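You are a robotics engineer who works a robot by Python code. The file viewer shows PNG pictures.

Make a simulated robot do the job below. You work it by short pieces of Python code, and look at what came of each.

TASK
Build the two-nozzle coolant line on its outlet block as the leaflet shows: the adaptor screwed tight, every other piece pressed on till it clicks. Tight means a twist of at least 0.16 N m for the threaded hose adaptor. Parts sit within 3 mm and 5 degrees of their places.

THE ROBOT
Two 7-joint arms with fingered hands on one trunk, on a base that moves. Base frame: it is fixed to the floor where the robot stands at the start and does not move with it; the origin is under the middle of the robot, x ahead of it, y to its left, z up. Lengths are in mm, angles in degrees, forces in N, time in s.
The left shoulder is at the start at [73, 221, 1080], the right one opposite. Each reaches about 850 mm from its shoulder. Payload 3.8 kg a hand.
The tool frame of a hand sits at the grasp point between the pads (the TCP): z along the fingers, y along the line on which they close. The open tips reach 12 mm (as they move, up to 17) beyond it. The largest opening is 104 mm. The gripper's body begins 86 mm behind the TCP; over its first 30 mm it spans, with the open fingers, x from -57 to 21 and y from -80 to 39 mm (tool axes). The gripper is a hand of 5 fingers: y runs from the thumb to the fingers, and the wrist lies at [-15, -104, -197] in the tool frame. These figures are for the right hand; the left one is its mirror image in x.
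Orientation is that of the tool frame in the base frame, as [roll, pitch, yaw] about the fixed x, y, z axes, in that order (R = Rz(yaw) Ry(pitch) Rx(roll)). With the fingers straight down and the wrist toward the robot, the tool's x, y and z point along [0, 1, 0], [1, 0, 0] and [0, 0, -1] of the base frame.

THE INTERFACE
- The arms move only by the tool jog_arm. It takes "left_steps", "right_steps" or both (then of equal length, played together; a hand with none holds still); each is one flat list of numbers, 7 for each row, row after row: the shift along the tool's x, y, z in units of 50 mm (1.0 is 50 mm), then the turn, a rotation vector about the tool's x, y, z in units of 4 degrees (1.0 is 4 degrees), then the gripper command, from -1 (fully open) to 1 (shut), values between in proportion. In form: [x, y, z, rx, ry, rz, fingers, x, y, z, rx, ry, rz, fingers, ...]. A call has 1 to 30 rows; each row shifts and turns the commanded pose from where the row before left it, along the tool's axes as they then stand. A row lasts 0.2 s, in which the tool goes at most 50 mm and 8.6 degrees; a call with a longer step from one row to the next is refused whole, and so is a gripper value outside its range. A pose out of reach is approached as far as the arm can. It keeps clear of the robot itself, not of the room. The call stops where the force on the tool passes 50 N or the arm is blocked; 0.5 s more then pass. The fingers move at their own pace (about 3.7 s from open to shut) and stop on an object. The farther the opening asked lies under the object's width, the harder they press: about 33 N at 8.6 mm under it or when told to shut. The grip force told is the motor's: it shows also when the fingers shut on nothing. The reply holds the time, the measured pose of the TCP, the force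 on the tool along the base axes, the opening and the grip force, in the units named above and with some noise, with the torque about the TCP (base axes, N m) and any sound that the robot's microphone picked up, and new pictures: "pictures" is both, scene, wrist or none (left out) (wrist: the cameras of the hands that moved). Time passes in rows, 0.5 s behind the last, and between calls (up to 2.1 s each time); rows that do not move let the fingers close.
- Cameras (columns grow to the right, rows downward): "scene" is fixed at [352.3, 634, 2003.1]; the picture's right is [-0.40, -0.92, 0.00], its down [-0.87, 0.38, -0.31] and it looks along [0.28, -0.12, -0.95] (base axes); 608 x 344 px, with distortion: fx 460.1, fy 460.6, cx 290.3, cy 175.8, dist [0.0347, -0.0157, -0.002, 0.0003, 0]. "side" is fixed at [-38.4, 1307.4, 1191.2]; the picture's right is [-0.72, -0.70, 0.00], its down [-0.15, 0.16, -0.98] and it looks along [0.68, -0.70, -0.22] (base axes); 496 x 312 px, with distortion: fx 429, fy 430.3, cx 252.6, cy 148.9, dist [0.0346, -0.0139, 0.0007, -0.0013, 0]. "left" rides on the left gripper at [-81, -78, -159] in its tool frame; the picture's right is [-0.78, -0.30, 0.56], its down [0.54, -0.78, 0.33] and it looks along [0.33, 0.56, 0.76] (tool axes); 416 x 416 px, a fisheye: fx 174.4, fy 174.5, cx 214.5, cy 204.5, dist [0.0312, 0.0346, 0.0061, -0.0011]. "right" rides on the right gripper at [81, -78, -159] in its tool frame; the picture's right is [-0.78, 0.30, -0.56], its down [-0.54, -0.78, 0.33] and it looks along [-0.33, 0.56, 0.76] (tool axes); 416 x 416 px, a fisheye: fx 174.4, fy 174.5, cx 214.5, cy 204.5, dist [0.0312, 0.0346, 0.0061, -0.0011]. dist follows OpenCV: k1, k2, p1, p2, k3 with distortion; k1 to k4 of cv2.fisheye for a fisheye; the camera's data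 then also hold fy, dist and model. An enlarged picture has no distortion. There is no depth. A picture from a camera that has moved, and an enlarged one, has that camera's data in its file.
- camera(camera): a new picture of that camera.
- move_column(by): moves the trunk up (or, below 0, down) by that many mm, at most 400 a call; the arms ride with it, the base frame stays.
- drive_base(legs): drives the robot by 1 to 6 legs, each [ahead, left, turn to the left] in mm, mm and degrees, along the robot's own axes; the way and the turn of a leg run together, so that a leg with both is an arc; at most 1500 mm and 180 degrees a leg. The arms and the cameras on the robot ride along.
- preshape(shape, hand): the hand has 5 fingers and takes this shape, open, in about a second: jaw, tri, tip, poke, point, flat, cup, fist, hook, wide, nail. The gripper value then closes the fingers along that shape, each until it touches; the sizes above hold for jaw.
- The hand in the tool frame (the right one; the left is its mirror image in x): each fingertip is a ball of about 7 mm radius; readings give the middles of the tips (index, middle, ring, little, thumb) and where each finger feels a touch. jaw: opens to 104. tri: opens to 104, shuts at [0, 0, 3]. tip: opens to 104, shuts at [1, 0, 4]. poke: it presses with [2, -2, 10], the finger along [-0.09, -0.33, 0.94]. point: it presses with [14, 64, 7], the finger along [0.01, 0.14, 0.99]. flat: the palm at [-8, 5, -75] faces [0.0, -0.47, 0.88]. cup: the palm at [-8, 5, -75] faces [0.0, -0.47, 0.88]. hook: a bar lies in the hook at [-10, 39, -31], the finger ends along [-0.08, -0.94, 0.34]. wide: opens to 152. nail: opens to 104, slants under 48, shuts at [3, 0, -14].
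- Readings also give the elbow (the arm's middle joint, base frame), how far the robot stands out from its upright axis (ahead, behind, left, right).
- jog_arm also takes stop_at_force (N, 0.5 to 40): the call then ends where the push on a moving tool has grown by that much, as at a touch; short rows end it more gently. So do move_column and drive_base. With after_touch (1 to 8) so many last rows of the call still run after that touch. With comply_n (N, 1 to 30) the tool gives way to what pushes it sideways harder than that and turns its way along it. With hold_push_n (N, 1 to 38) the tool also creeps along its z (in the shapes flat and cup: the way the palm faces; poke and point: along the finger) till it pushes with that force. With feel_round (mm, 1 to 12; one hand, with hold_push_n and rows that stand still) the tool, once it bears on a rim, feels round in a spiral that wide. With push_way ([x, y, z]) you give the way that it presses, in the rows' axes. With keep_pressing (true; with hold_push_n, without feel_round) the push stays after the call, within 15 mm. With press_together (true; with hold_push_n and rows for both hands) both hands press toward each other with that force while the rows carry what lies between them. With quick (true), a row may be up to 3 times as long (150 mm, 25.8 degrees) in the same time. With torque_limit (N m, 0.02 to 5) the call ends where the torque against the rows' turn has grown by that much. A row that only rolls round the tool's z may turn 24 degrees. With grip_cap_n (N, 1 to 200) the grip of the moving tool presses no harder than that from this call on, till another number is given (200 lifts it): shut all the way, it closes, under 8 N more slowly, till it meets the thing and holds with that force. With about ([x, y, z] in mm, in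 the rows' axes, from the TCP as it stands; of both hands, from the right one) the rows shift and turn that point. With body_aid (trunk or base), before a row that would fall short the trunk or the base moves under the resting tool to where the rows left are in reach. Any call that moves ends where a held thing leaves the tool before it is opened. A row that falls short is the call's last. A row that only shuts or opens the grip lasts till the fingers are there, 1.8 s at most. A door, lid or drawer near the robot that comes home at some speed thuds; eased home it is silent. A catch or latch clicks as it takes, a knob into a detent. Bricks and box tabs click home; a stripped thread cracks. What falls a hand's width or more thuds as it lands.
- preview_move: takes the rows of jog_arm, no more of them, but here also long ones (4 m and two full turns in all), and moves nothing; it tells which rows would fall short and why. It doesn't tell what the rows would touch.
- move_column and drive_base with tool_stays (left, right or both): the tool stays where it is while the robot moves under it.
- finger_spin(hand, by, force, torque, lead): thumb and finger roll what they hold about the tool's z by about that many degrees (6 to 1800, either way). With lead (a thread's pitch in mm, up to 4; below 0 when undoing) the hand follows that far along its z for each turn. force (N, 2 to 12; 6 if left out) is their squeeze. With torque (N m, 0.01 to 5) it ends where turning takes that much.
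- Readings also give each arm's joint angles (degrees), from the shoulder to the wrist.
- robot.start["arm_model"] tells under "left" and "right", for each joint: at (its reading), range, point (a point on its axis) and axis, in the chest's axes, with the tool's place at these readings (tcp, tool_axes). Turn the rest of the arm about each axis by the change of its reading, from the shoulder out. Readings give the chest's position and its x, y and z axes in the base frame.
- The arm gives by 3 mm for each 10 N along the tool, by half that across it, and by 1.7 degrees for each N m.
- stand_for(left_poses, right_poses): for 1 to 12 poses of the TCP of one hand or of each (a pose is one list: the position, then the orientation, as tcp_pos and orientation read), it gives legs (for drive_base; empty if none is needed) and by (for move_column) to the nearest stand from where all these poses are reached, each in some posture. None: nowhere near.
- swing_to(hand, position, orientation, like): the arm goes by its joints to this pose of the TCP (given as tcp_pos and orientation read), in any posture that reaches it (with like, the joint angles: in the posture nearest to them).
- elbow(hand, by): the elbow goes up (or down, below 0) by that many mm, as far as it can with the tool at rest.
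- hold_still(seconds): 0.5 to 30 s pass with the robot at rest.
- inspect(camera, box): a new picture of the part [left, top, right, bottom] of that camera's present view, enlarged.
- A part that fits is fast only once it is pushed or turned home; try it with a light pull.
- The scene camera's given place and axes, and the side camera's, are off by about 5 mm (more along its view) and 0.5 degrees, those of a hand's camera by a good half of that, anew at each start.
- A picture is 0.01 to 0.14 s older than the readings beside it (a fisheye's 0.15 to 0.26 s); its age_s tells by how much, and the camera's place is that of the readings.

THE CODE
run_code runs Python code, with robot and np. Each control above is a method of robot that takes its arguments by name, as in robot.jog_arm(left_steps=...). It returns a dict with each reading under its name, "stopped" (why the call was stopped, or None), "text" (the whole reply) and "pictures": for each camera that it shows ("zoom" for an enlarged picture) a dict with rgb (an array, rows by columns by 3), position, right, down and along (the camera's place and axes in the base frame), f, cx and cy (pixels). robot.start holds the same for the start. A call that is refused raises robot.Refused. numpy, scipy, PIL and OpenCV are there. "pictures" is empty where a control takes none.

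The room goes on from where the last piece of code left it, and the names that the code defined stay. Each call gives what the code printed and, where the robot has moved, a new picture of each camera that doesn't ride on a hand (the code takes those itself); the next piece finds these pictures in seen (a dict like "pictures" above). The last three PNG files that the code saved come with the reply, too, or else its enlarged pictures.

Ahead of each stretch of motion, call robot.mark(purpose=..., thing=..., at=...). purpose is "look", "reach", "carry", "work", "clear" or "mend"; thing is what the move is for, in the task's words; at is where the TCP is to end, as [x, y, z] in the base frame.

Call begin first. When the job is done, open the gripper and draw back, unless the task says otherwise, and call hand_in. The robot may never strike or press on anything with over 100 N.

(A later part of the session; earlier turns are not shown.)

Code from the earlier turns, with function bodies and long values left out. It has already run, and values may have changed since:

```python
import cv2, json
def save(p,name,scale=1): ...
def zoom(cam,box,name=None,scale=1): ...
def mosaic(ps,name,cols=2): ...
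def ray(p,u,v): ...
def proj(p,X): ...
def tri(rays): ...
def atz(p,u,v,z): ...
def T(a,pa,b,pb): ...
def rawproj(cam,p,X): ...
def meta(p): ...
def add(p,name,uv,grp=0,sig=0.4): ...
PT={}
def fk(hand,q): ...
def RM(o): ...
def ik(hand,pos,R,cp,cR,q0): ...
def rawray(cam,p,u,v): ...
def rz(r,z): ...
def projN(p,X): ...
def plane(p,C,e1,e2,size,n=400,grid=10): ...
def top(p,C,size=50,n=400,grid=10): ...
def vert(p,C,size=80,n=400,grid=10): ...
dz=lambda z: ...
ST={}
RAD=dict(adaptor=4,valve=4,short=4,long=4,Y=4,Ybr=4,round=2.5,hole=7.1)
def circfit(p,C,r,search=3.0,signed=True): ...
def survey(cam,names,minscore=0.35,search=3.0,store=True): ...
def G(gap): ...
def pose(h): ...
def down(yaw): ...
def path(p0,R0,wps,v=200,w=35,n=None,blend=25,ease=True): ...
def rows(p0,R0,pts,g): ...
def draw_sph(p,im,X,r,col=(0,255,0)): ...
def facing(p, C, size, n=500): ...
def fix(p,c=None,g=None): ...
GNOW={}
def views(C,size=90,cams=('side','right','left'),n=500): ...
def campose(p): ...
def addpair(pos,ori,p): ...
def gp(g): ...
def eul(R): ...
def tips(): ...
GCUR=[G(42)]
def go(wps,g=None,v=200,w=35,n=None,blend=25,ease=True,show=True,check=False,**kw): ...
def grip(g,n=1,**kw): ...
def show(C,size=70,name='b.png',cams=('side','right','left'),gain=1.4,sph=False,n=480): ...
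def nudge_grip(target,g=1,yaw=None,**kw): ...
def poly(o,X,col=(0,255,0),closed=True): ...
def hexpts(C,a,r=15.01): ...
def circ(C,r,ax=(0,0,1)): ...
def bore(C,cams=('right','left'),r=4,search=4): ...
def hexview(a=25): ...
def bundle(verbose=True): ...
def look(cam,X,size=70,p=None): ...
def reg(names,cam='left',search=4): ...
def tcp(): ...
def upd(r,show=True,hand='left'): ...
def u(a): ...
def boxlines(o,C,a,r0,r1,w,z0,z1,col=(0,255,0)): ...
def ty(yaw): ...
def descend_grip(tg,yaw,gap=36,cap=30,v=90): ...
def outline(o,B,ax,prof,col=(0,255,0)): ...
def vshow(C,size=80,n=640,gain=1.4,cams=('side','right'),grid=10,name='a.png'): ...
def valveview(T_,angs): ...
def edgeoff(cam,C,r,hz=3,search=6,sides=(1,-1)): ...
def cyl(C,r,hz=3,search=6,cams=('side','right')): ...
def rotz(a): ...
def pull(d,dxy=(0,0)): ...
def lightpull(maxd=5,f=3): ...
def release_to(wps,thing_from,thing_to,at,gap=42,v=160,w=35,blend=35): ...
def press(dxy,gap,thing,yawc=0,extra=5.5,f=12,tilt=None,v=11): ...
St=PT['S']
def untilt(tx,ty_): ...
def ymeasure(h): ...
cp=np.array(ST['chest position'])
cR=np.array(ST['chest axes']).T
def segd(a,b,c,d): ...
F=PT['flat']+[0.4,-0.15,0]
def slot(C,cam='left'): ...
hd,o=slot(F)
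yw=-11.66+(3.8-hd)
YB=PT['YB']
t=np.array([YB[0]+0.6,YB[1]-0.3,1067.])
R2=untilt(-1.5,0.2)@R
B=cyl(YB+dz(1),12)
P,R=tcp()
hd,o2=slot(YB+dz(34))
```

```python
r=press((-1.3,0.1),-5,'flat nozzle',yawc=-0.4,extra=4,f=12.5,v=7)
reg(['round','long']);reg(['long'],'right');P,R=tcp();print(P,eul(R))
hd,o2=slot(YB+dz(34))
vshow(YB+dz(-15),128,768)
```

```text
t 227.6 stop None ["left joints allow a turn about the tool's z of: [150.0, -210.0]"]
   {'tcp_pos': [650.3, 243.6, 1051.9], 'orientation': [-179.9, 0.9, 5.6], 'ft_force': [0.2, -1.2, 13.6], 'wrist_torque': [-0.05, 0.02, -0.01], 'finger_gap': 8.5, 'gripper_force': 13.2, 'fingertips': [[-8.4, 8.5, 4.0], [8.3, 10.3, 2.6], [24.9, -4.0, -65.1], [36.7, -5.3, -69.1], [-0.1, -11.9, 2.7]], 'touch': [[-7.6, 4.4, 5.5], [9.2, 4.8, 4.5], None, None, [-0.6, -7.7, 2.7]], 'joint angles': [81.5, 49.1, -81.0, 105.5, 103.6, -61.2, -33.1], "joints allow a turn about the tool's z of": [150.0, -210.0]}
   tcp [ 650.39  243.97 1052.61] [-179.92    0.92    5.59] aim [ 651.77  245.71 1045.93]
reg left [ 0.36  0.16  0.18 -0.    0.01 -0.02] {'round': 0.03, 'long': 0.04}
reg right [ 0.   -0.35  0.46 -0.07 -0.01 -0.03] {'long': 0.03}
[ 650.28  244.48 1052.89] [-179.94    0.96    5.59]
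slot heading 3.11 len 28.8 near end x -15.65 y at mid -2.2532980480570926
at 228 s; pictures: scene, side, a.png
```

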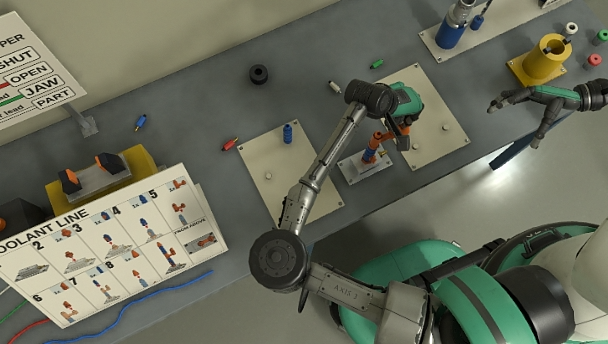

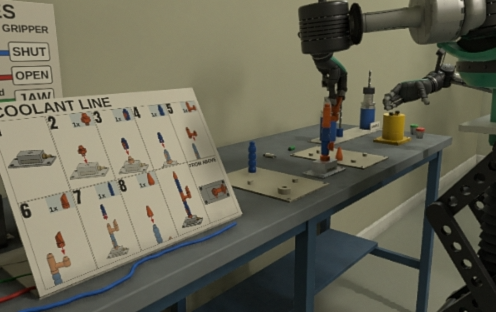

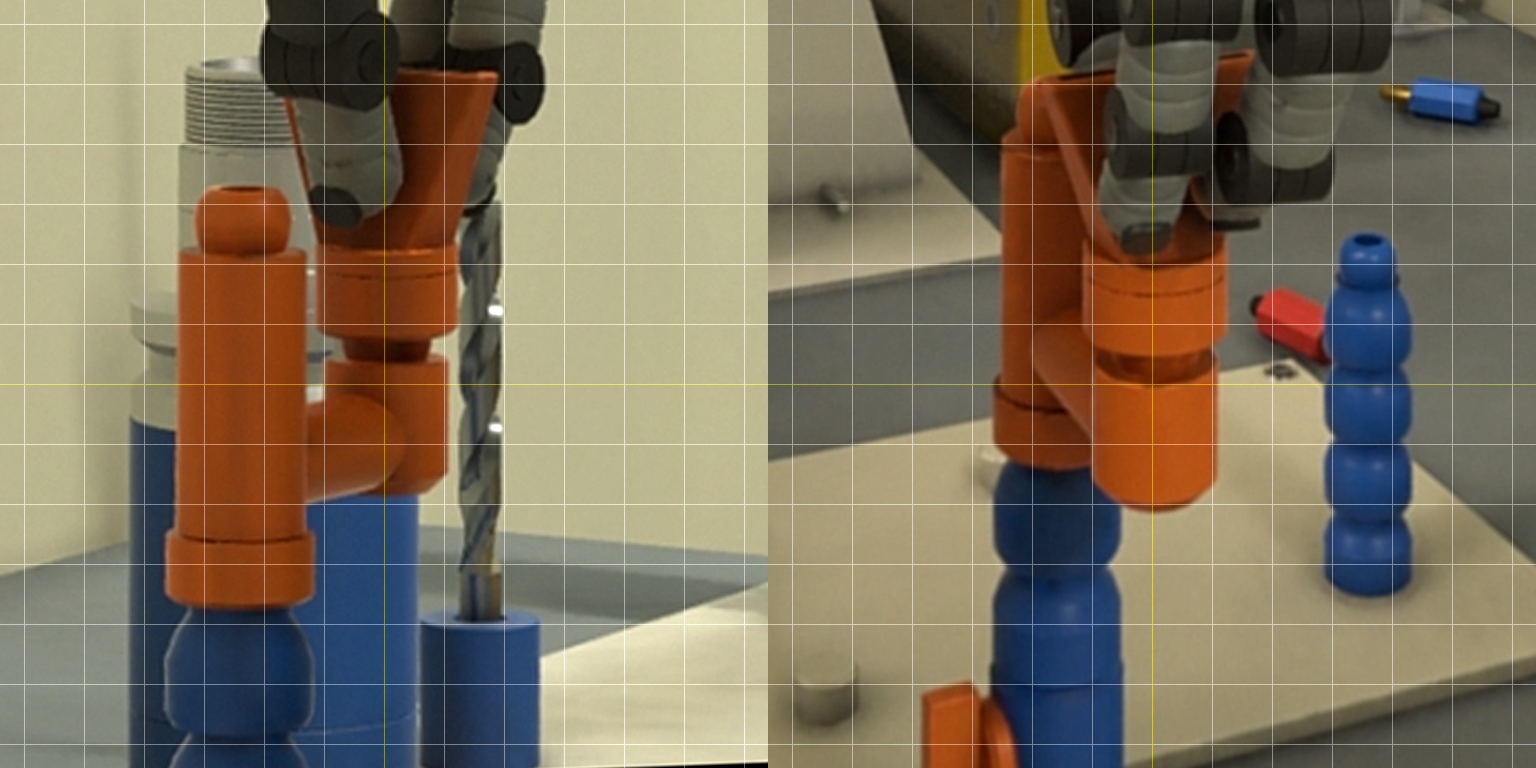

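```python
r=go([(P+[1.1,0,-0.3],R),(P+[1.1,0,-1.8],R)],n=4,ease=False,blend=0.1)
reg(['round','long']);reg(['long'],'right');P,R=tcp();print(P,eul(R))
hd,o2=slot(YB+dz(34))
vshow(YB+dz(-15),128,768)
```

```text
t 228.5 stop None ["left joints allow a turn about the tool's z of: [150.0, -210.0]"]
   {'tcp_pos': [651.1, 242.2, 1051.4], 'orientation': [-179.9, 0.8, 5.7], 'ft_force': [0.2, -0.2, 17.6], 'wrist_torque': [-0.02, 0.05, 0.0], 'finger_gap': 8.9, 'gripper_force': 13.0, 'fingertips': [[-8.4, 8.5, 4.0], [8.3, 10.3, 2.6], [24.9, -4.0, -65.1], [36.7, -5.3, -69.1], [0.4, -11.4, 1.3]], 'touch': [[-8.7, 5.0, 5.2], [8.2, 5.6, 4.5], None, None, [0.7, -7.4, 2.8]], 'joint angles': [81.4, 48.9, -81.0, 105.2, 103.5, -61.1, -33.1], "joints allow a turn about the tool's z of": [150.0, -210.0]}
   tcp [ 651.17  242.49 1051.4 ] [-179.9     0.82    5.65] aim [ 651.38  244.48 1051.09]
reg left [ 0.04  0.48 -0.99 -0.06 -0.   -0.01] {'round': 0.02, 'long': 0.11}
reg right [-0.1  -0.37  0.44 -0.07 -0.02 -0.03] {'long': 0.01}
[ 651.15  243.9  1051.94] [-179.86    0.83    5.64]
slot heading 3.5 len 28.3 near end x -14.85 y at mid -2.662178370576828
at 229 s; pictures: scene, side, a.png
```

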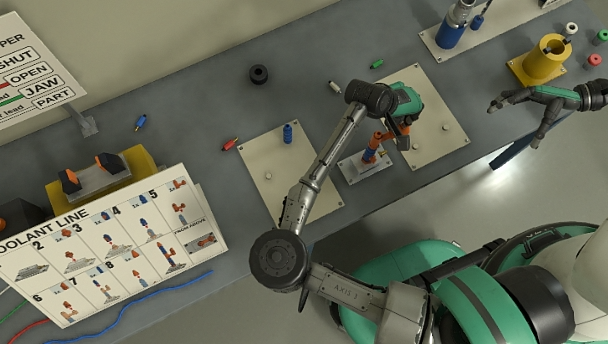

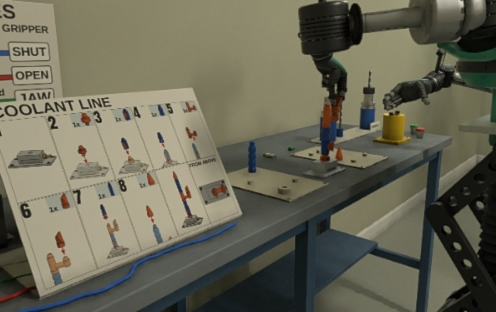

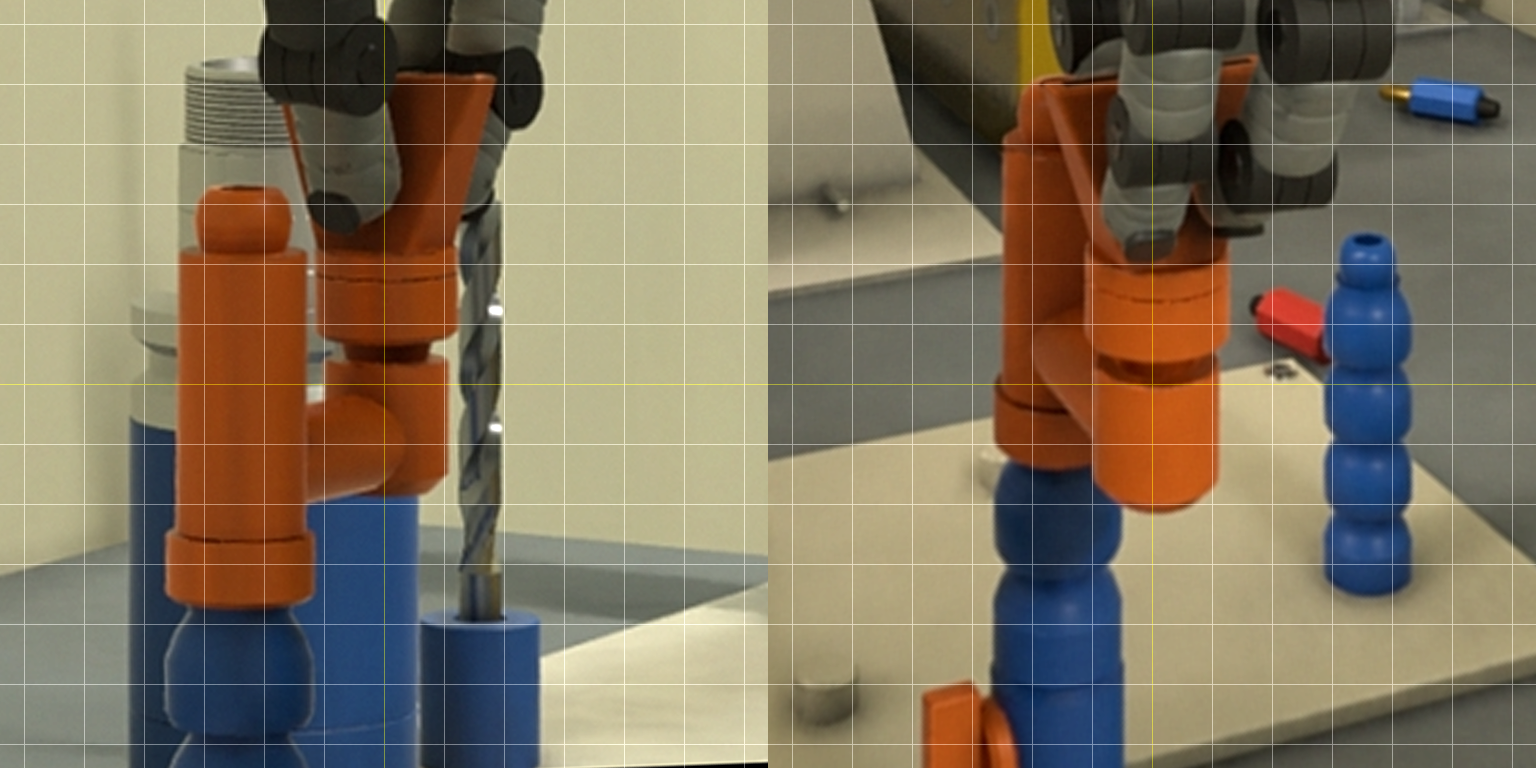

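```python
r=go([(P+[0.3,0.3,-2.3],R)],n=3,ease=False)
reg(['round','long']);reg(['long'],'right');P,R=tcp();print(P,eul(R))
hd,o2=slot(YB+dz(34))
vshow(YB+dz(-15),128,768)
```

```text
t 229.3 stop None ["left joints allow a turn about the tool's z of: [150.0, -210.0]", 'heard: snap']
   {'tcp_pos': [651.4, 243.5, 1049.3], 'orientation': [-179.9, 1.0, 5.7], 'ft_force': [-1.1, -2.1, 14.2], 'wrist_torque': [0.0, 0.06, 0.0], 'finger_gap': 8.9, 'gripper_force': 13.6, 'fingertips': [[-8.4, 8.5, 4.0], [8.3, 10.3, 2.6], [24.9, -4.0, -65.1], [36.7, -5.3, -69.1], [0.4, -11.4, 1.3]], 'touch': [[-8.4, 5.6, 5.8], [8.8, 6.1, 4.4], None, None, [0.2, -6.2, 2.2]], 'joint angles': [81.1, 48.9, -81.1, 104.9, 103.5, -61.0, -33.5], "joints allow a turn about the tool's z of": [150.0, -210.0]}
   tcp [ 651.73  243.66 1048.83] [-179.91    0.94    5.73] aim [ 651.45  244.2  1049.64]
reg left [ 0.01  0.13 -0.46 -0.02  0.05  0.09] {'round': 0.17, 'long': 0.18}
reg right [-0.03 -0.37  0.45 -0.07 -0.01 -0.03] {'long': 0.01}
[ 651.87  244.25 1048.59] [-179.84    0.86    5.68]
slot heading 4.29 len 27.1 near end x -15.45 y at mid -0.5304177971926777
at 229 s; pictures: scene, side, a.png
```

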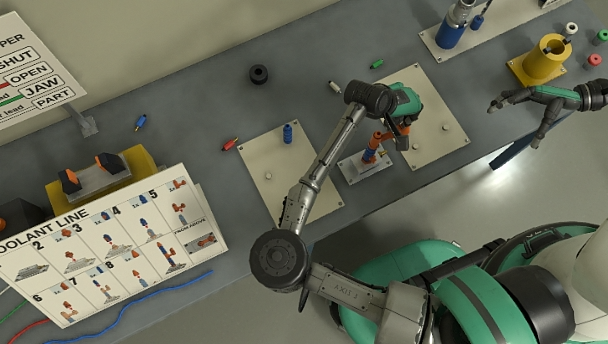

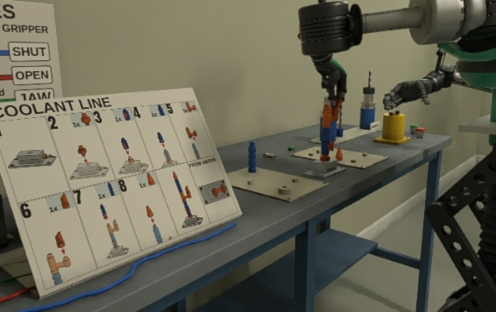

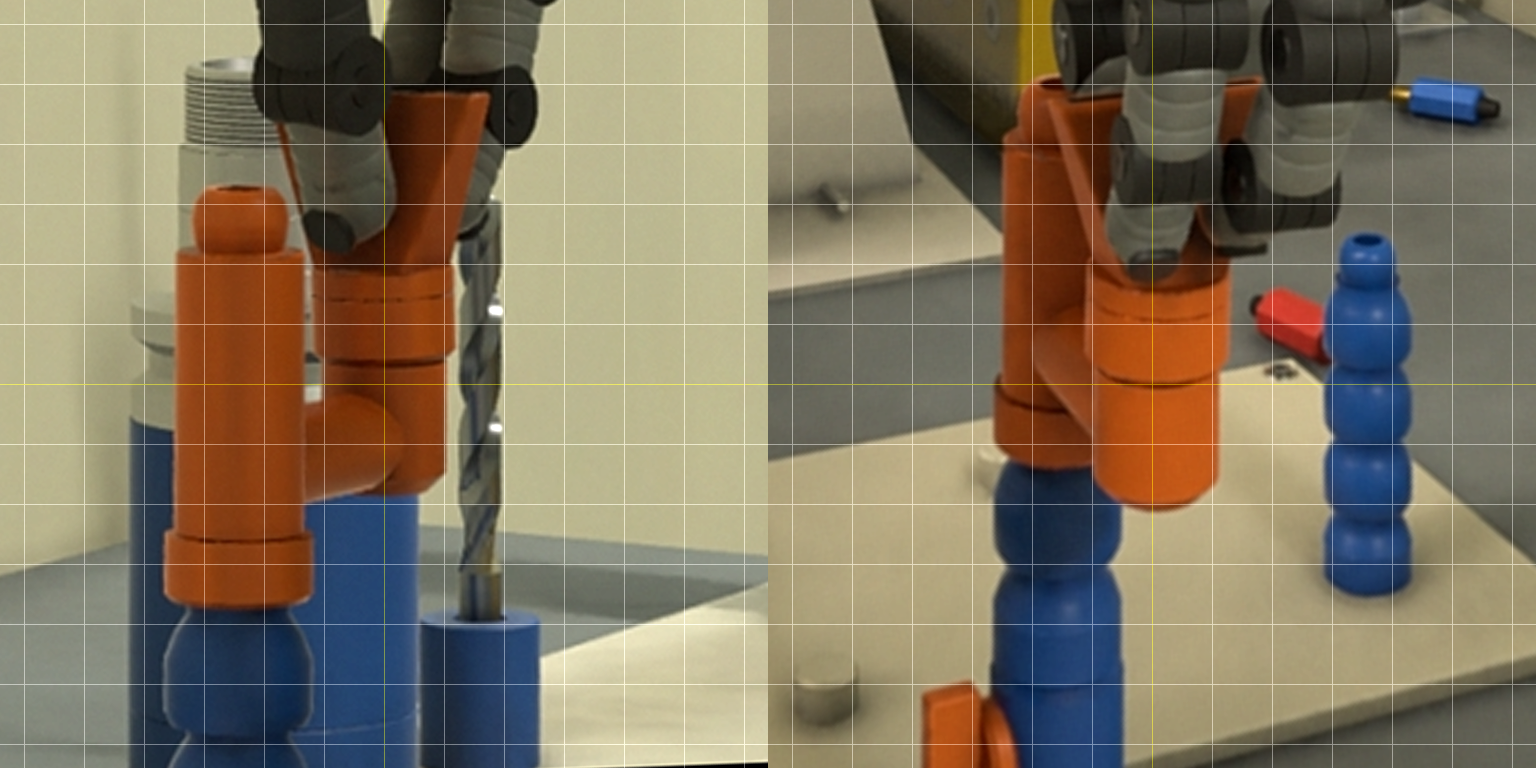

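```python
def release_to(wps,thing_from,thing_to,at,gap0,gap=42,zopen=0,v=160,w=35,blend=35,purpose='reach'):
    P,R=tcp()
    pts=path(P,R,wps,v=v,w=w,blend=blend);k=next(i for i,(p,_) in enumerate(pts) if p[2]>=zopen)
    gl=[G(gap0) if i<=k else G(gap) for i in range(len(pts))]
    rl=rows(P,R,pts,gl);tx=robot.preview_move(left_steps=rl)['text']
    if not tx.startswith('every'): raise RuntimeError(tx)
    robot.mark(purpose='clear',thing=thing_from,at=[float(x) for x in P])
    upd(robot.jog_arm(left_steps=[0,0,0,0,0,0,G(gap0)]),False);print('released',ST['left_finger_gap'],ST['left_ft_force'])
    robot.mark(purpose=purpose,thing=thing_to,at=[float(x) for x in at])
    r=upd(robot.jog_arm(left_steps=rl));GCUR[0]=G(gap);return r
r=lightpull(10.3,16.5)
if (r['stopped'] or r['left_ft_force'][2]<-1.2) and 'pop' not in r['text']:
    reg(['YT','long','round'])
    C=PT['long'];P,R=tcp();tg=np.array([C[0],C[1],C[2]-45.5+3.5])+0.6*ty(45)
    release_to([([P[0],P[1],1105],7),([tg[0],tg[1],1070],45),([tg[0],tg[1],962],45)],'flat nozzle','long hose',tg,gap0=24,gap=42,zopen=1075,blend=30)
    reg(['YT','long','round']);P,R=tcp();print(P,eul(R),tg,ST['left_elbow'])
    show(C,100,sph=True)
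    mosaic([top(look('scene',YB,140),YB+dz(34),120,720,10)],'a.png',1)
```

```text
t 231.4 stop None ["left joints allow a turn about the tool's z of: [150.0, -190.0]"]
   {'tcp_pos': [652.2, 244.3, 1050.4], 'orientation': [-179.6, 1.1, 5.6], 'ft_force': [-0.8, -1.2, 2.2], 'wrist_torque': [-0.05, 0.02, 0.0], 'finger_gap': 7.8, 'gripper_force': 13.5, 'fingertips': [[-8.7, 8.6, 4.3], [7.1, 9.8, 3.6], [24.9, -4.0, -65.1], [36.7, -5.3, -69.1], [-0.3, -12.2, 3.1]], 'touch': [[-8.8, 5.0, 4.7], [7.8, 6.2, 3.7], None, None, [-0.9, -6.8, 3.4]], 'joint angles': [81.3, 48.9, -80.9, 105.0, 103.6, -61.6, -33.2], "joints allow a turn about the tool's z of": [150.0, -190.0]}
at 231 s; pictures: scene, side
```

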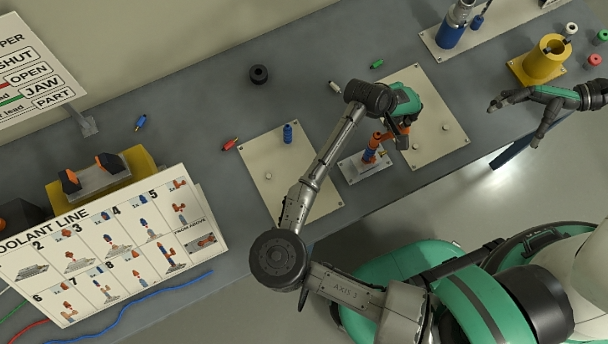

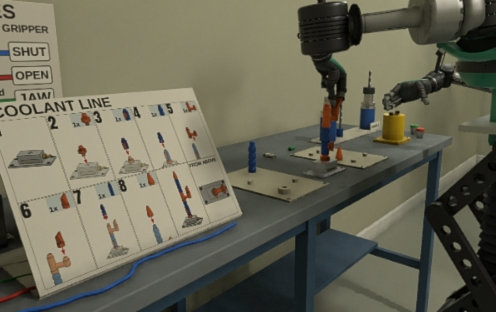

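```python
r=lightpull(4,5.5)
if (r['stopped'] or r['left_ft_force'][2]<-1.2) and 'pop' not in r['text']:
    reg(['YT','long','round'])
    C=PT['long'];P,R=tcp();tg=np.array([C[0],C[1],C[2]-45.5+3.5])+0.6*ty(45)
    release_to([([P[0],P[1],1105],7),([tg[0],tg[1],1070],45),([tg[0],tg[1],962],45)],'flat nozzle','long hose',tg,gap0=24,gap=42,zopen=1075,blend=30)
    reg(['YT','long','round']);P,R=tcp();print(P,eul(R),tg,ST['left_elbow'])
    show(C,100,sph=True)
    mosaic([top(look('scene',YB,140),YB+dz(34),120,720,10)],'a.png',1)
```

```text
t 232.8 stop stopped in row 4 (left hand): the force on the tool changed by as much as was asked; the commanded pose now lies on the row's line, as far along as the tool got ["left joints allow a turn about the tool's z of: [150.0, -210.0]", "stopped in row 4 (left hand): the force on the tool changed by as much as was asked; the commanded pose now lies on the row's line, as far along as the tool got"]
   {'tcp_pos': [652.5, 244.9, 1051.3], 'orientation': [-179.7, 1.1, 5.6], 'ft_force': [0.2, -0.5, -1.6], 'wrist_torque': [-0.02, 0.01, 0.01], 'finger_gap': 7.1, 'gripper_force': 13.3, 'fingertips': [[-9.2, 8.9, 4.6], [7.1, 9.8, 3.6], [24.9, -4.0, -65.1], [36.7, -5.3, -69.1], [-0.3, -12.2, 3.1]], 'touch': [[-9.0, 5.4, 5.1], [9.2, 4.9, 4.8], None, None, [-1.8, -6.7, 2.0]], 'joint angles': [81.2, 49.0, -80.7, 105.2, 103.5, -61.7, -33.1], "joints allow a turn about the tool's z of": [150.0, -210.0]}
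reg left [ 0.85 -0.47 -0.4  -0.15  0.02  0.03] {'YT': 0.38, 'long': 0.2, 'round': 0.15}
released 25.1 [-0.5, 0.2, 0.4]
t 237.8 stop None ["left joints allow a turn about the tool's z of: [60.0, -170.0]"]
   {'tcp_pos': [787.0, 449.7, 960.4], 'orientation': [179.9, 0.1, 44.7], 'ft_force': [-0.3, -0.6, -1.0], 'wrist_torque': [-0.02, 0.0, -0.02], 'finger_gap': 40.9, 'gripper_force': 0.1, 'fingertips': [[-8.8, 27.7, 4.2], [7.7, 28.4, 4.1], [24.9, -6.0, -56.3], [35.1, -7.7, -62.3], [-0.1, -29.4, 2.9]], 'joint angles': [73.3, 57.0, -81.9, 79.2, 100.2, -47.3, -31.6], "joints allow a turn about the tool's z of": [60.0, -170.0]}
reg left [-0.51 -0.03 -0.56  0.02  0.01  0.04] {'long': 0.12, 'round': 0.09}
[788.21 450.67 960.45] [179.79   0.04  44.69] [788.44 451.21 903.68] [415.1, 631.8, 1218.5]
at 238 s; pictures: scene, side, b.png, a.png
```

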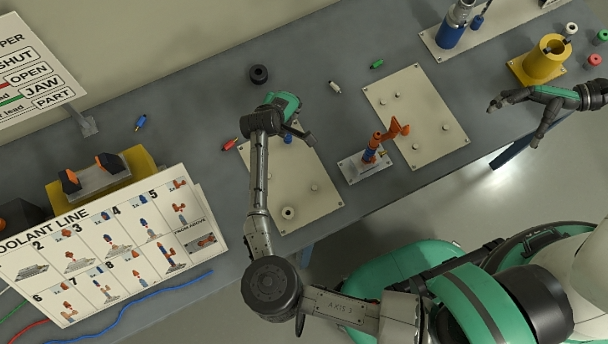

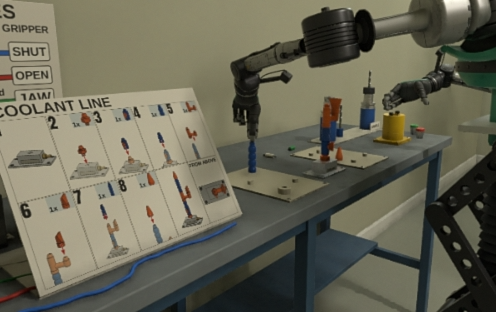

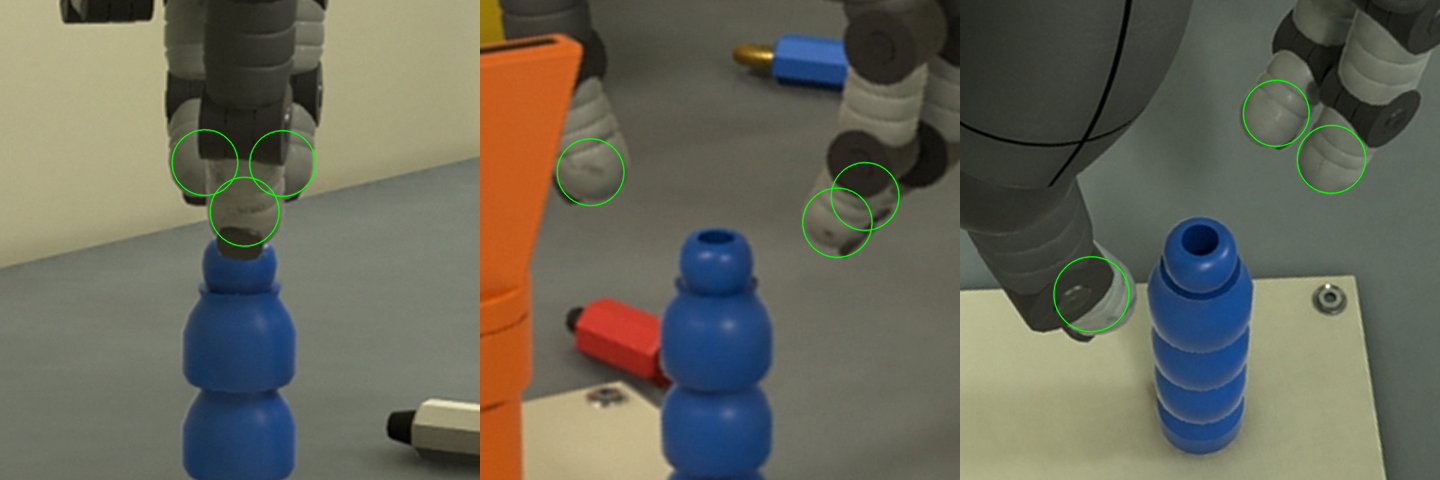

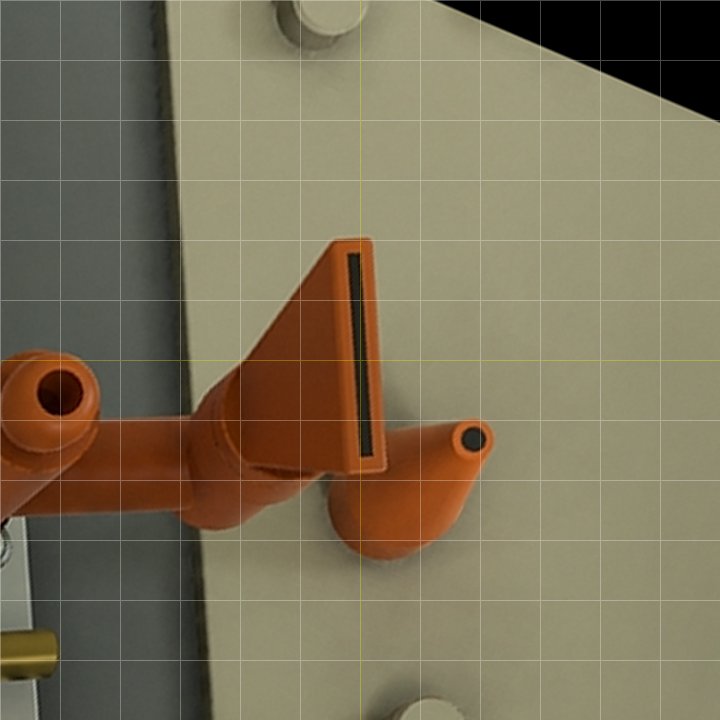

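```python
descend_grip(tg+[0.1,0.2,0],45,gap=38,cap=13)
reg(['YT','round']);P,R=tcp();print(P,eul(R))
show(C-dz(40),120,sph=True);
```

```text
t 241.5 stop None ["left joints allow a turn about the tool's z of: [50.0, -160.0]"]
   {'tcp_pos': [789.9, 450.2, 905.0], 'orientation': [-179.7, 0.3, 45.2], 'ft_force': [0.6, -0.2, -0.4], 'mean force': [0.07, -0.18, 0.2], 'wrist_torque': [0.0, 0.01, -0.01], 'finger_gap': 16.0, 'gripper_force': 12.9, 'fingertips': [[-9.1, 13.2, 4.0], [8.7, 13.0, 3.1], [25.1, -6.8, -62.8], [35.8, -7.0, -67.4], [0.2, -18.2, 3.5]], 'touch': [[-5.5, 8.9, 4.9], [6.1, 9.5, 4.2], None, None, [-0.8, -13.5, 3.0]], 'joint angles': [67.7, 53.4, -81.7, 73.7, 100.5, -42.9, -35.5], "joints allow a turn about the tool's z of": [50.0, -160.0]}
reg left [0. 0. 0. 0. 0. 0.] {}
[788.94 451.21 904.26] [-179.63    0.38   45.22]
at 241 s; pictures: scene, side, b.png
```

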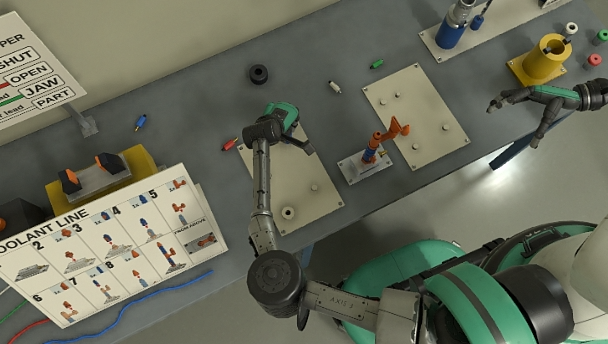

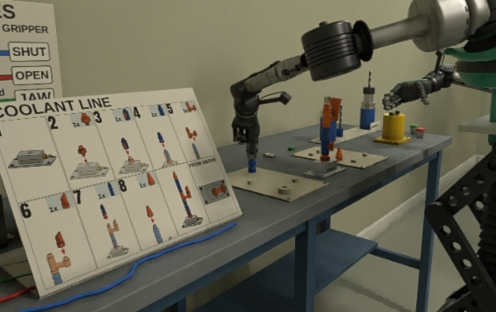

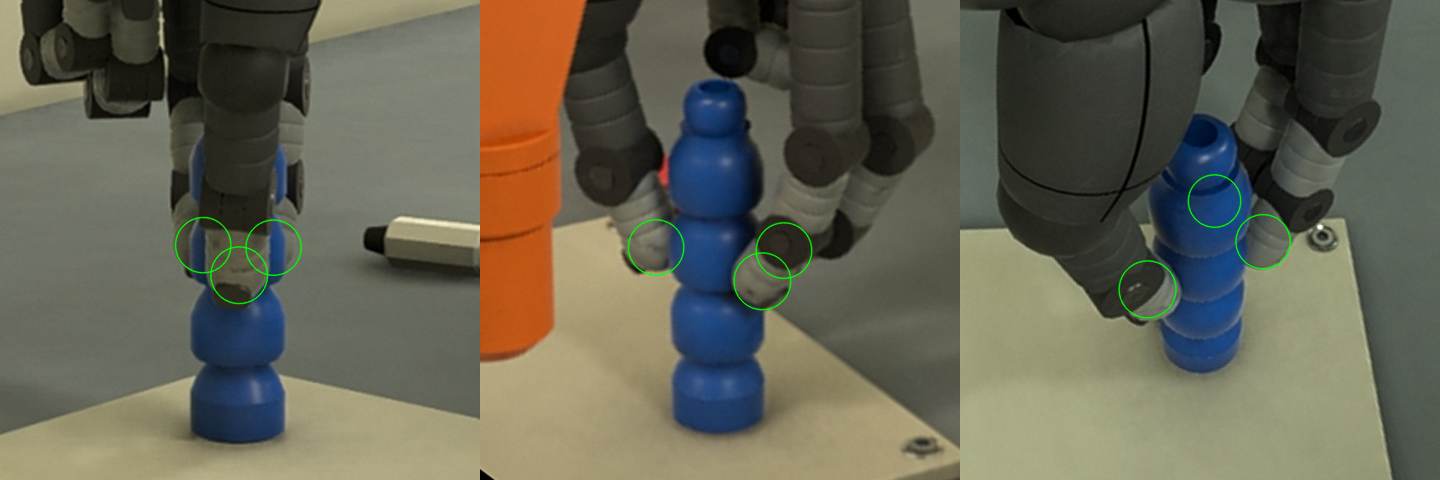

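```python
YT=PT['YT'];t=np.array([YT[0]+1.2,YT[1]-1.0,1105.5])
robot.mark(purpose='carry',thing='long hose',at=[float(t[0]),float(t[1]),1088.5])
go([([P[0],P[1],960],None),([705,357,1122],45),([t[0],t[1],1126],45),(t,45)],v=140,blend=30,check=True)
reg(['round']);P,R=tcp();print(P,eul(R))
B=cyl(YT+dz(12),12,hz=2);print('socket',B-YT,'short',cyl(St-dz(45),12)-St)
B2=cyl(YT+dz(32),12,hz=2);print(B2-YT)
vshow(YT+dz(40),128,768)
```

```text
t 245.4 stop None ["left joints allow a turn about the tool's z of: [180.0, -150.0]"]
   {'tcp_pos': [647.9, 292.7, 1105.8], 'orientation': [179.7, -0.4, 44.9], 'ft_force': [0.9, -0.1, -0.7], 'wrist_torque': [0.0, -0.05, -0.02], 'finger_gap': 15.6, 'gripper_force': 13.4, 'fingertips': [[-8.0, 13.3, 3.8], [10.0, 12.3, 3.9], [25.1, -4.4, -65.2], [36.2, -6.2, -69.2], [0.8, -17.8, 3.4]], 'touch': [[-5.9, 9.4, 3.5], [7.6, 7.1, 3.5], None, None, [0.0, -13.0, 3.2]], 'joint angles': [88.0, 62.5, -79.9, 123.7, 80.7, -60.9, 18.4], "joints allow a turn about the tool's z of": [180.0, -150.0]}
   tcp [ 648.46  292.62 1105.49] [179.75  -0.38  44.9 ] aim [ 649.38  291.37 1105.5 ]
reg left [ 1.57  0.71 -0.33 -0.04  0.1   0.02] {'round': 0.13}
[ 647.21  292.75 1104.1 ] [179.9   -0.3   44.87]
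   offs [np.float64(0.15), np.float64(-1.85)]
   offs [np.float64(0.05), np.float64(-0.65)]
socket [-1.36  1.64 12.  ] short [ -0.43   0.63 -45.  ]
   offs [np.float64(0.25), np.float64(-2.45)]
[-1.97  2.36 32.  ]
at 245 s; pictures: scene, side, a.png
```

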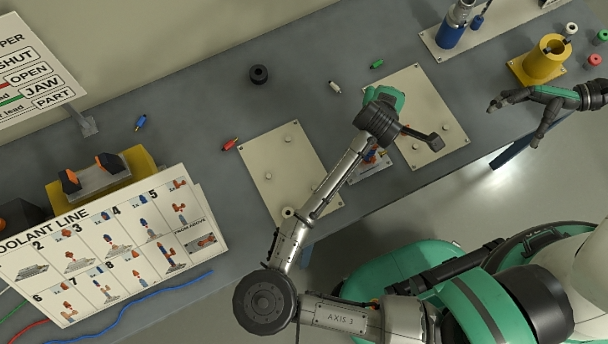

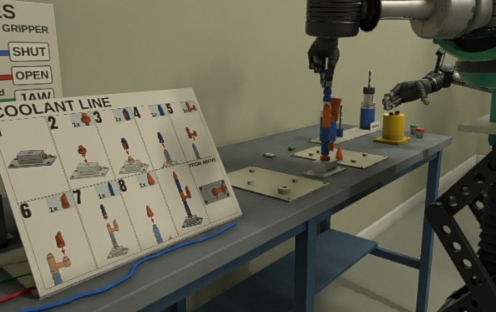

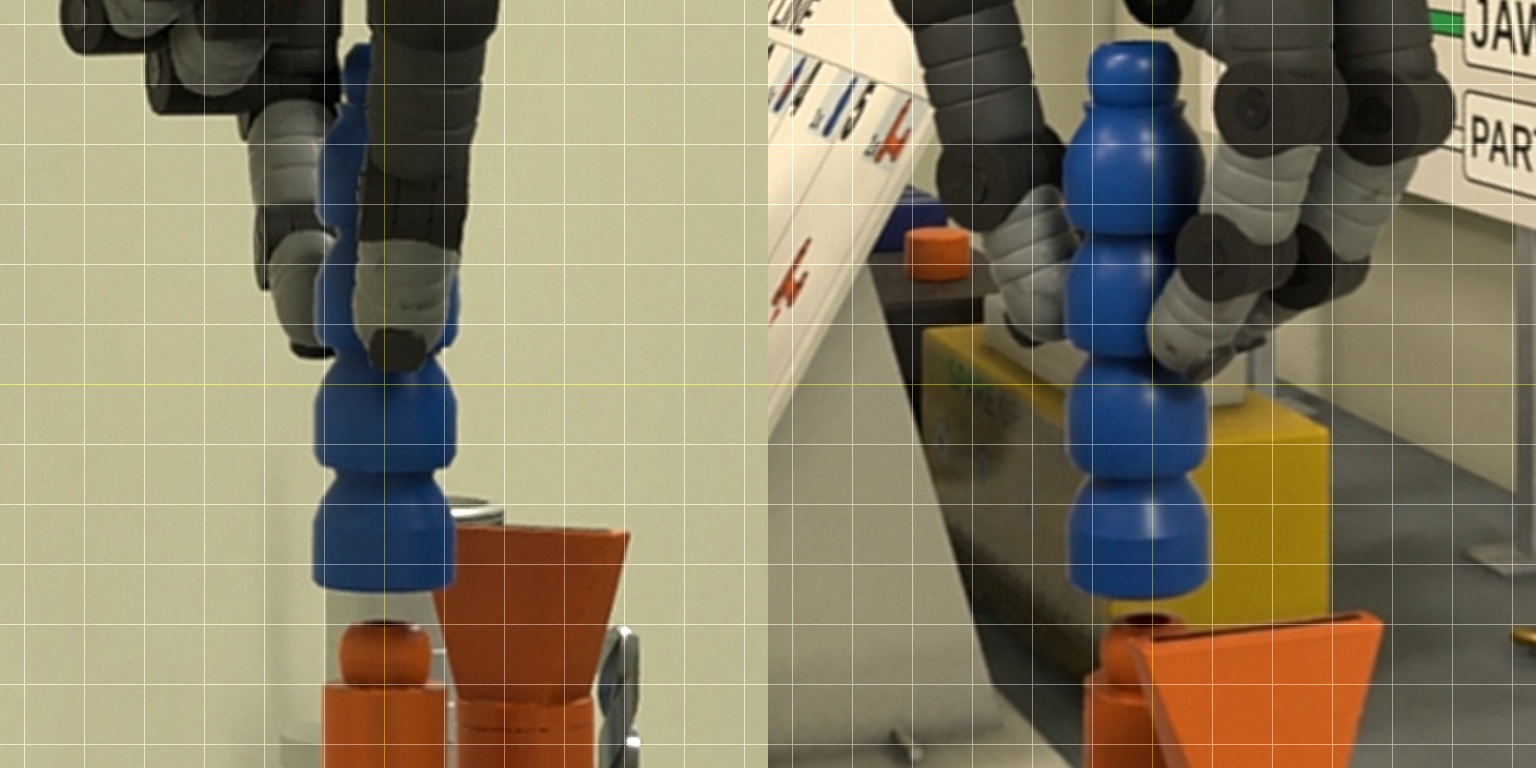

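```python
r=press((1.1,-1.6),6.5,'long hose',extra=5.5,f=22)
vshow(YT+dz(25),128,768)
```

```text
t 247.8 stop None ["left joints allow a turn about the tool's z of: [190.0, -150.0]", 'heard: snap']
   {'tcp_pos': [650.3, 289.1, 1089.1], 'orientation': [179.5, -0.4, 44.9], 'ft_force': [-0.2, 0.7, 8.4], 'wrist_torque': [0.06, 0.03, 0.0], 'finger_gap': 16.2, 'gripper_force': 12.6, 'fingertips': [[-7.5, 11.4, 4.3], [9.6, 12.3, 2.9], [25.1, -4.4, -65.2], [36.2, -6.2, -69.2], [0.8, -17.8, 3.4]], 'touch': [[-6.1, 9.2, 3.0], [6.7, 8.4, 2.6], None, None, [0.8, -13.6, 3.0]], 'joint angles': [85.9, 62.2, -80.9, 123.6, 77.9, -58.9, 18.9], "joints allow a turn about the tool's z of": [190.0, -150.0]}
   tcp [ 649.94  289.73 1088.8 ] [179.46  -0.41  44.91] aim [ 648.31  291.15 1082.1 ]
at 248 s; pictures: scene, side, a.png
```

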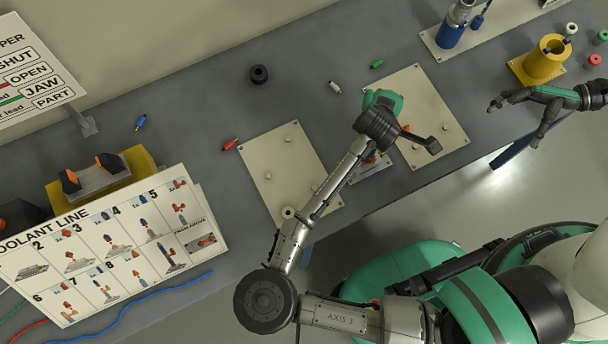

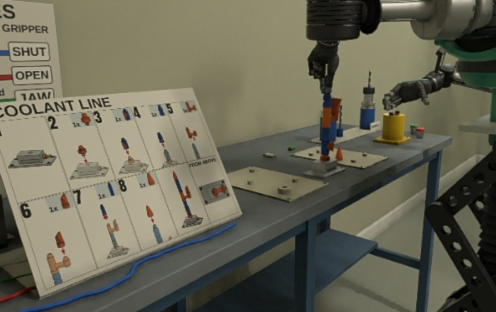

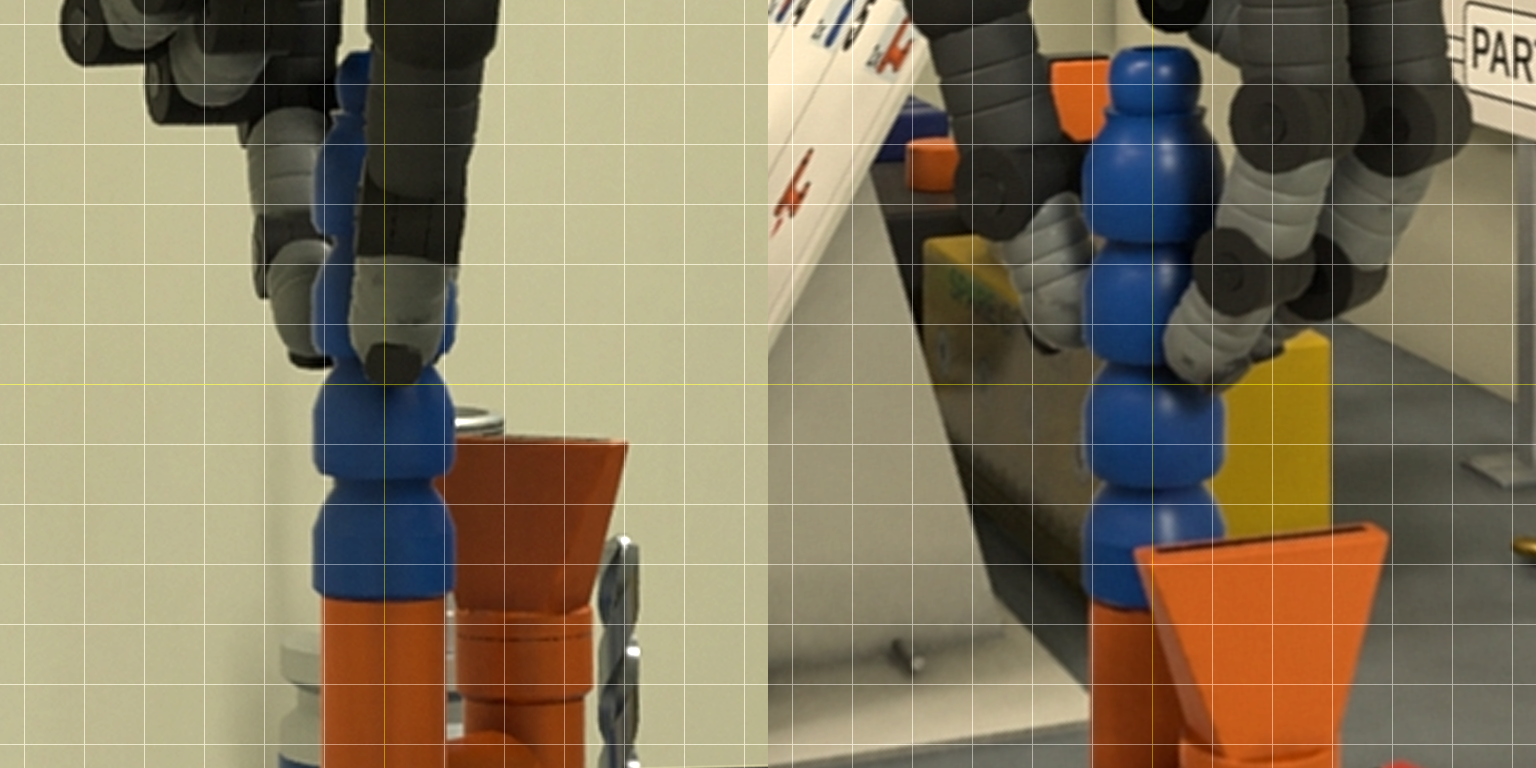

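```python
r=lightpull(8.5,11.5)
PT['LT']=YT+dz(80);RAD['LT']=4
reg(['round','LT']);P,R=tcp();C=PT['round'];tg=np.array([C[0],C[1],872.6])+0.8*ty(100)
ptl=path(P,R,[([P[0],P[1],1175],47),([tg[0],tg[1],1175],100),([tg[0],tg[1],914],100)],v=170,w=40,blend=35)
pr0,Rr0=pose('right');k=10
ptr=path(pr0,Rr0,[(pr0+[0,-65,0],None)],n=k);ptr+=[ptr[-1]]*(len(ptl)-k)
rl=rows(P,R,ptl,G(42));rr=rows(pr0,Rr0,ptr,-1)
print(len(ptl),robot.preview_move(left_steps=rl,right_steps=rr)['text'])
print(np.array([np.r_[p,eul(Q)[2]] for p,Q in ptl]).round(0))
```

```text
t 249.6 stop None ["left joints allow a turn about the tool's z of: [180.0, -150.0]"]
   {'tcp_pos': [651.0, 289.6, 1089.7], 'orientation': [179.9, -0.2, 44.9], 'ft_force': [-1.4, 0.9, -5.0], 'wrist_torque': [0.01, 0.0, 0.0], 'finger_gap': 15.8, 'gripper_force': 13.4, 'fingertips': [[-6.9, 12.9, 4.3], [9.1, 12.1, 3.5], [25.1, -4.4, -65.2], [36.2, -6.2, -69.2], [0.8, -17.8, 3.4]], 'touch': [[-6.2, 8.5, 3.3], [6.2, 7.9, 3.5], None, None, [-0.8, -13.2, 3.0]], 'joint angles': [86.1, 62.0, -80.6, 123.4, 78.5, -59.5, 18.7], "joints allow a turn about the tool's z of": [180.0, -150.0]}
reg left [ 0.28  0.46 -0.05 -0.03  0.02  0.01] {'round': 0.05}
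19 every row is in reach
left fingertips at the last pose, as now bent (base frame): [[701.0, 150.0, 914.0], [697.0, 166.0, 914.0], [678.0, 179.0, 984.0], [675.0, 191.0, 988.0], [669.0, 153.0, 915.0]]
right fingertips at the last pose, as now bent (base frame): [[602.0, -36.0, 1045.0], [606.0, -41.0, 1030.0], [609.0, -51.0, 1016.0], [615.0, -74.0, 1011.0], [494.0, -79.0, 1041.0]]
[[ 650.  290. 1100.   45.]
 [ 650.  290. 1122.   46.]
 [ 650.  289. 1154.   47.]
 [ 653.  280. 1172.   50.]
 [ 658.  262. 1175.   58.]
 [ 664.  242. 1175.   66.]
 [ 669.  222. 1175.   74.]
 [ 675.  202. 1175.   82.]
 [ 680.  182. 1175.   90.]
 [ 685.  165. 1170.   98.]
 [ 687.  157. 1149.  100.]
 [ 687.  157. 1116.  100.]
 [ 687.  157. 1082.  100.]
 [ 687.  157. 1049.  100.]
 [ 687.  157. 1015.  100.]
 [ 687.  157.  981.  100.]
 [ 687.  157.  948.  100.]
 [ 687.  157.  925.  100.]
 [ 687.  157.  914.  100.]]
at 250 s; pictures: scene, side, 1132_zoom.png, 1133_zoom.png
```

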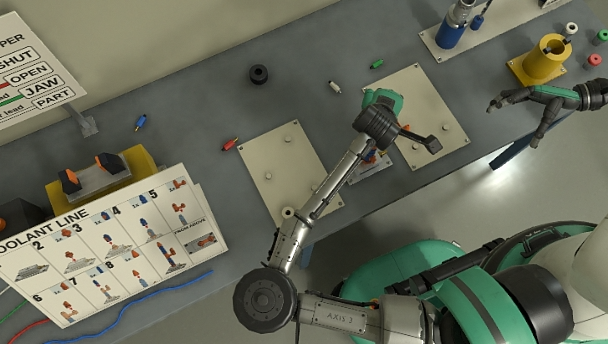

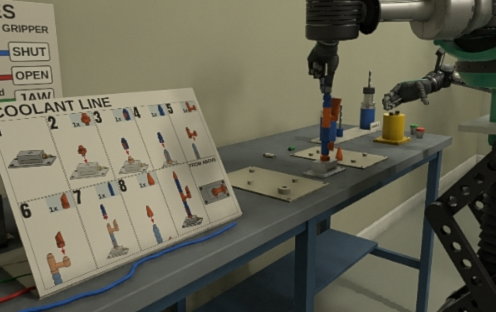

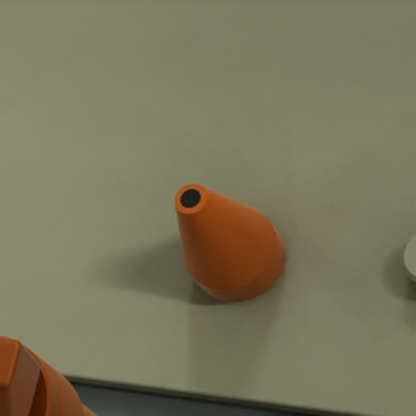

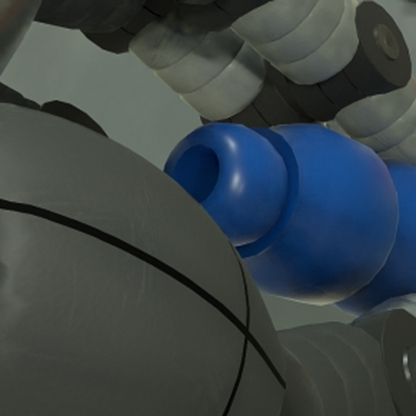

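```python
ptl=path(P,R,[([P[0],P[1],1178],47),([tg[0],tg[1],1178],100),([tg[0],tg[1],985],100)],v=170,w=40,blend=35)
ptr=ptr[:len(ptl)];rl=rows(P,R,ptl,G(42));rr=rows(pr0,Rr0,ptr,-1)
assert robot.preview_move(left_steps=rl,right_steps=rr)['text'].startswith('every')
robot.mark(purpose='clear',thing='long hose',at=[float(x) for x in P])
upd(robot.jog_arm(left_steps=[0,0,0,0,0,0,G(42)]),False);print('released',ST['left_finger_gap'],ST['left_ft_force'])
robot.mark(purpose='reach',thing='round nozzle',at=[float(x) for x in tg])
r=upd(robot.jog_arm(left_steps=rl,right_steps=rr));GCUR[0]=G(42)
p12=meta(robot.camera(camera='right')['pictures']['right']);GNOW['right']=np.zeros(6)
reg(['round']);P,R=tcp();el=np.array(ST['left_elbow']);print(P,eul(R),el,ST['right_tcp_pos'])
q,e,m,el2=ik('left',tg,down(100),cp,cR,np.array(ST['left_joint angles']))
w_=tg+down(100)@[15,-104,-197]
for E in (el,el-dz(60),el2): print(E,'col',round(segd(E,w_,np.array([648,292,900.]),np.array([648,292,1131.]))),'br',round(segd(E,w_,np.array([631,245,1062.]),np.array([670,247,1062.]))))
mosaic([zoom('scene',[300,70,480,230]),zoom('side',[270,30,420,180])],'a.png')
```

```text
released 42.0 [-0.4, -0.4, 0.5]
t 256.4 stop None ["left joints allow a turn about the tool's z of: [220.0, -100.0]", "right joints allow a turn about the tool's z of: [210.0, 0.0]"]
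   {'tcp_pos': [688.1, 157.1, 988.5], 'orientation': [-180.0, 0.1, 99.6], 'ft_force': [0.2, -0.1, -0.1], 'wrist_torque': [-0.02, -0.02, 0.0], 'finger_gap': 42.0, 'gripper_force': 0.0, 'fingertips': [[-7.6, 27.6, 3.6], [8.6, 28.3, 3.9], [25.3, -6.9, -56.3], [35.8, -8.4, -62.0], [0.6, -29.4, 2.9]], 'joint angles': [87.9, 19.8, -99.6, 103.5, 46.6, -84.6, 99.5], "joints allow a turn about the tool's z of": [220.0, -100.0]}
reg left [ 0.11  0.8  -0.2  -0.04  0.01  0.01] {'round': 0.07}
[687.9  158.   989.77] [-179.89    0.23   99.73] [ 524.6  471.9 1247.1] [549.9, -60.7, 1041.0]
[ 524.6  471.9 1247.1] col 89 br 79
[ 524.6  471.9 1187.1] col 89 br 73
[ 493.2   463.55 1136.86] col 101 br 75
at 256 s; pictures: scene, side, a.png
```

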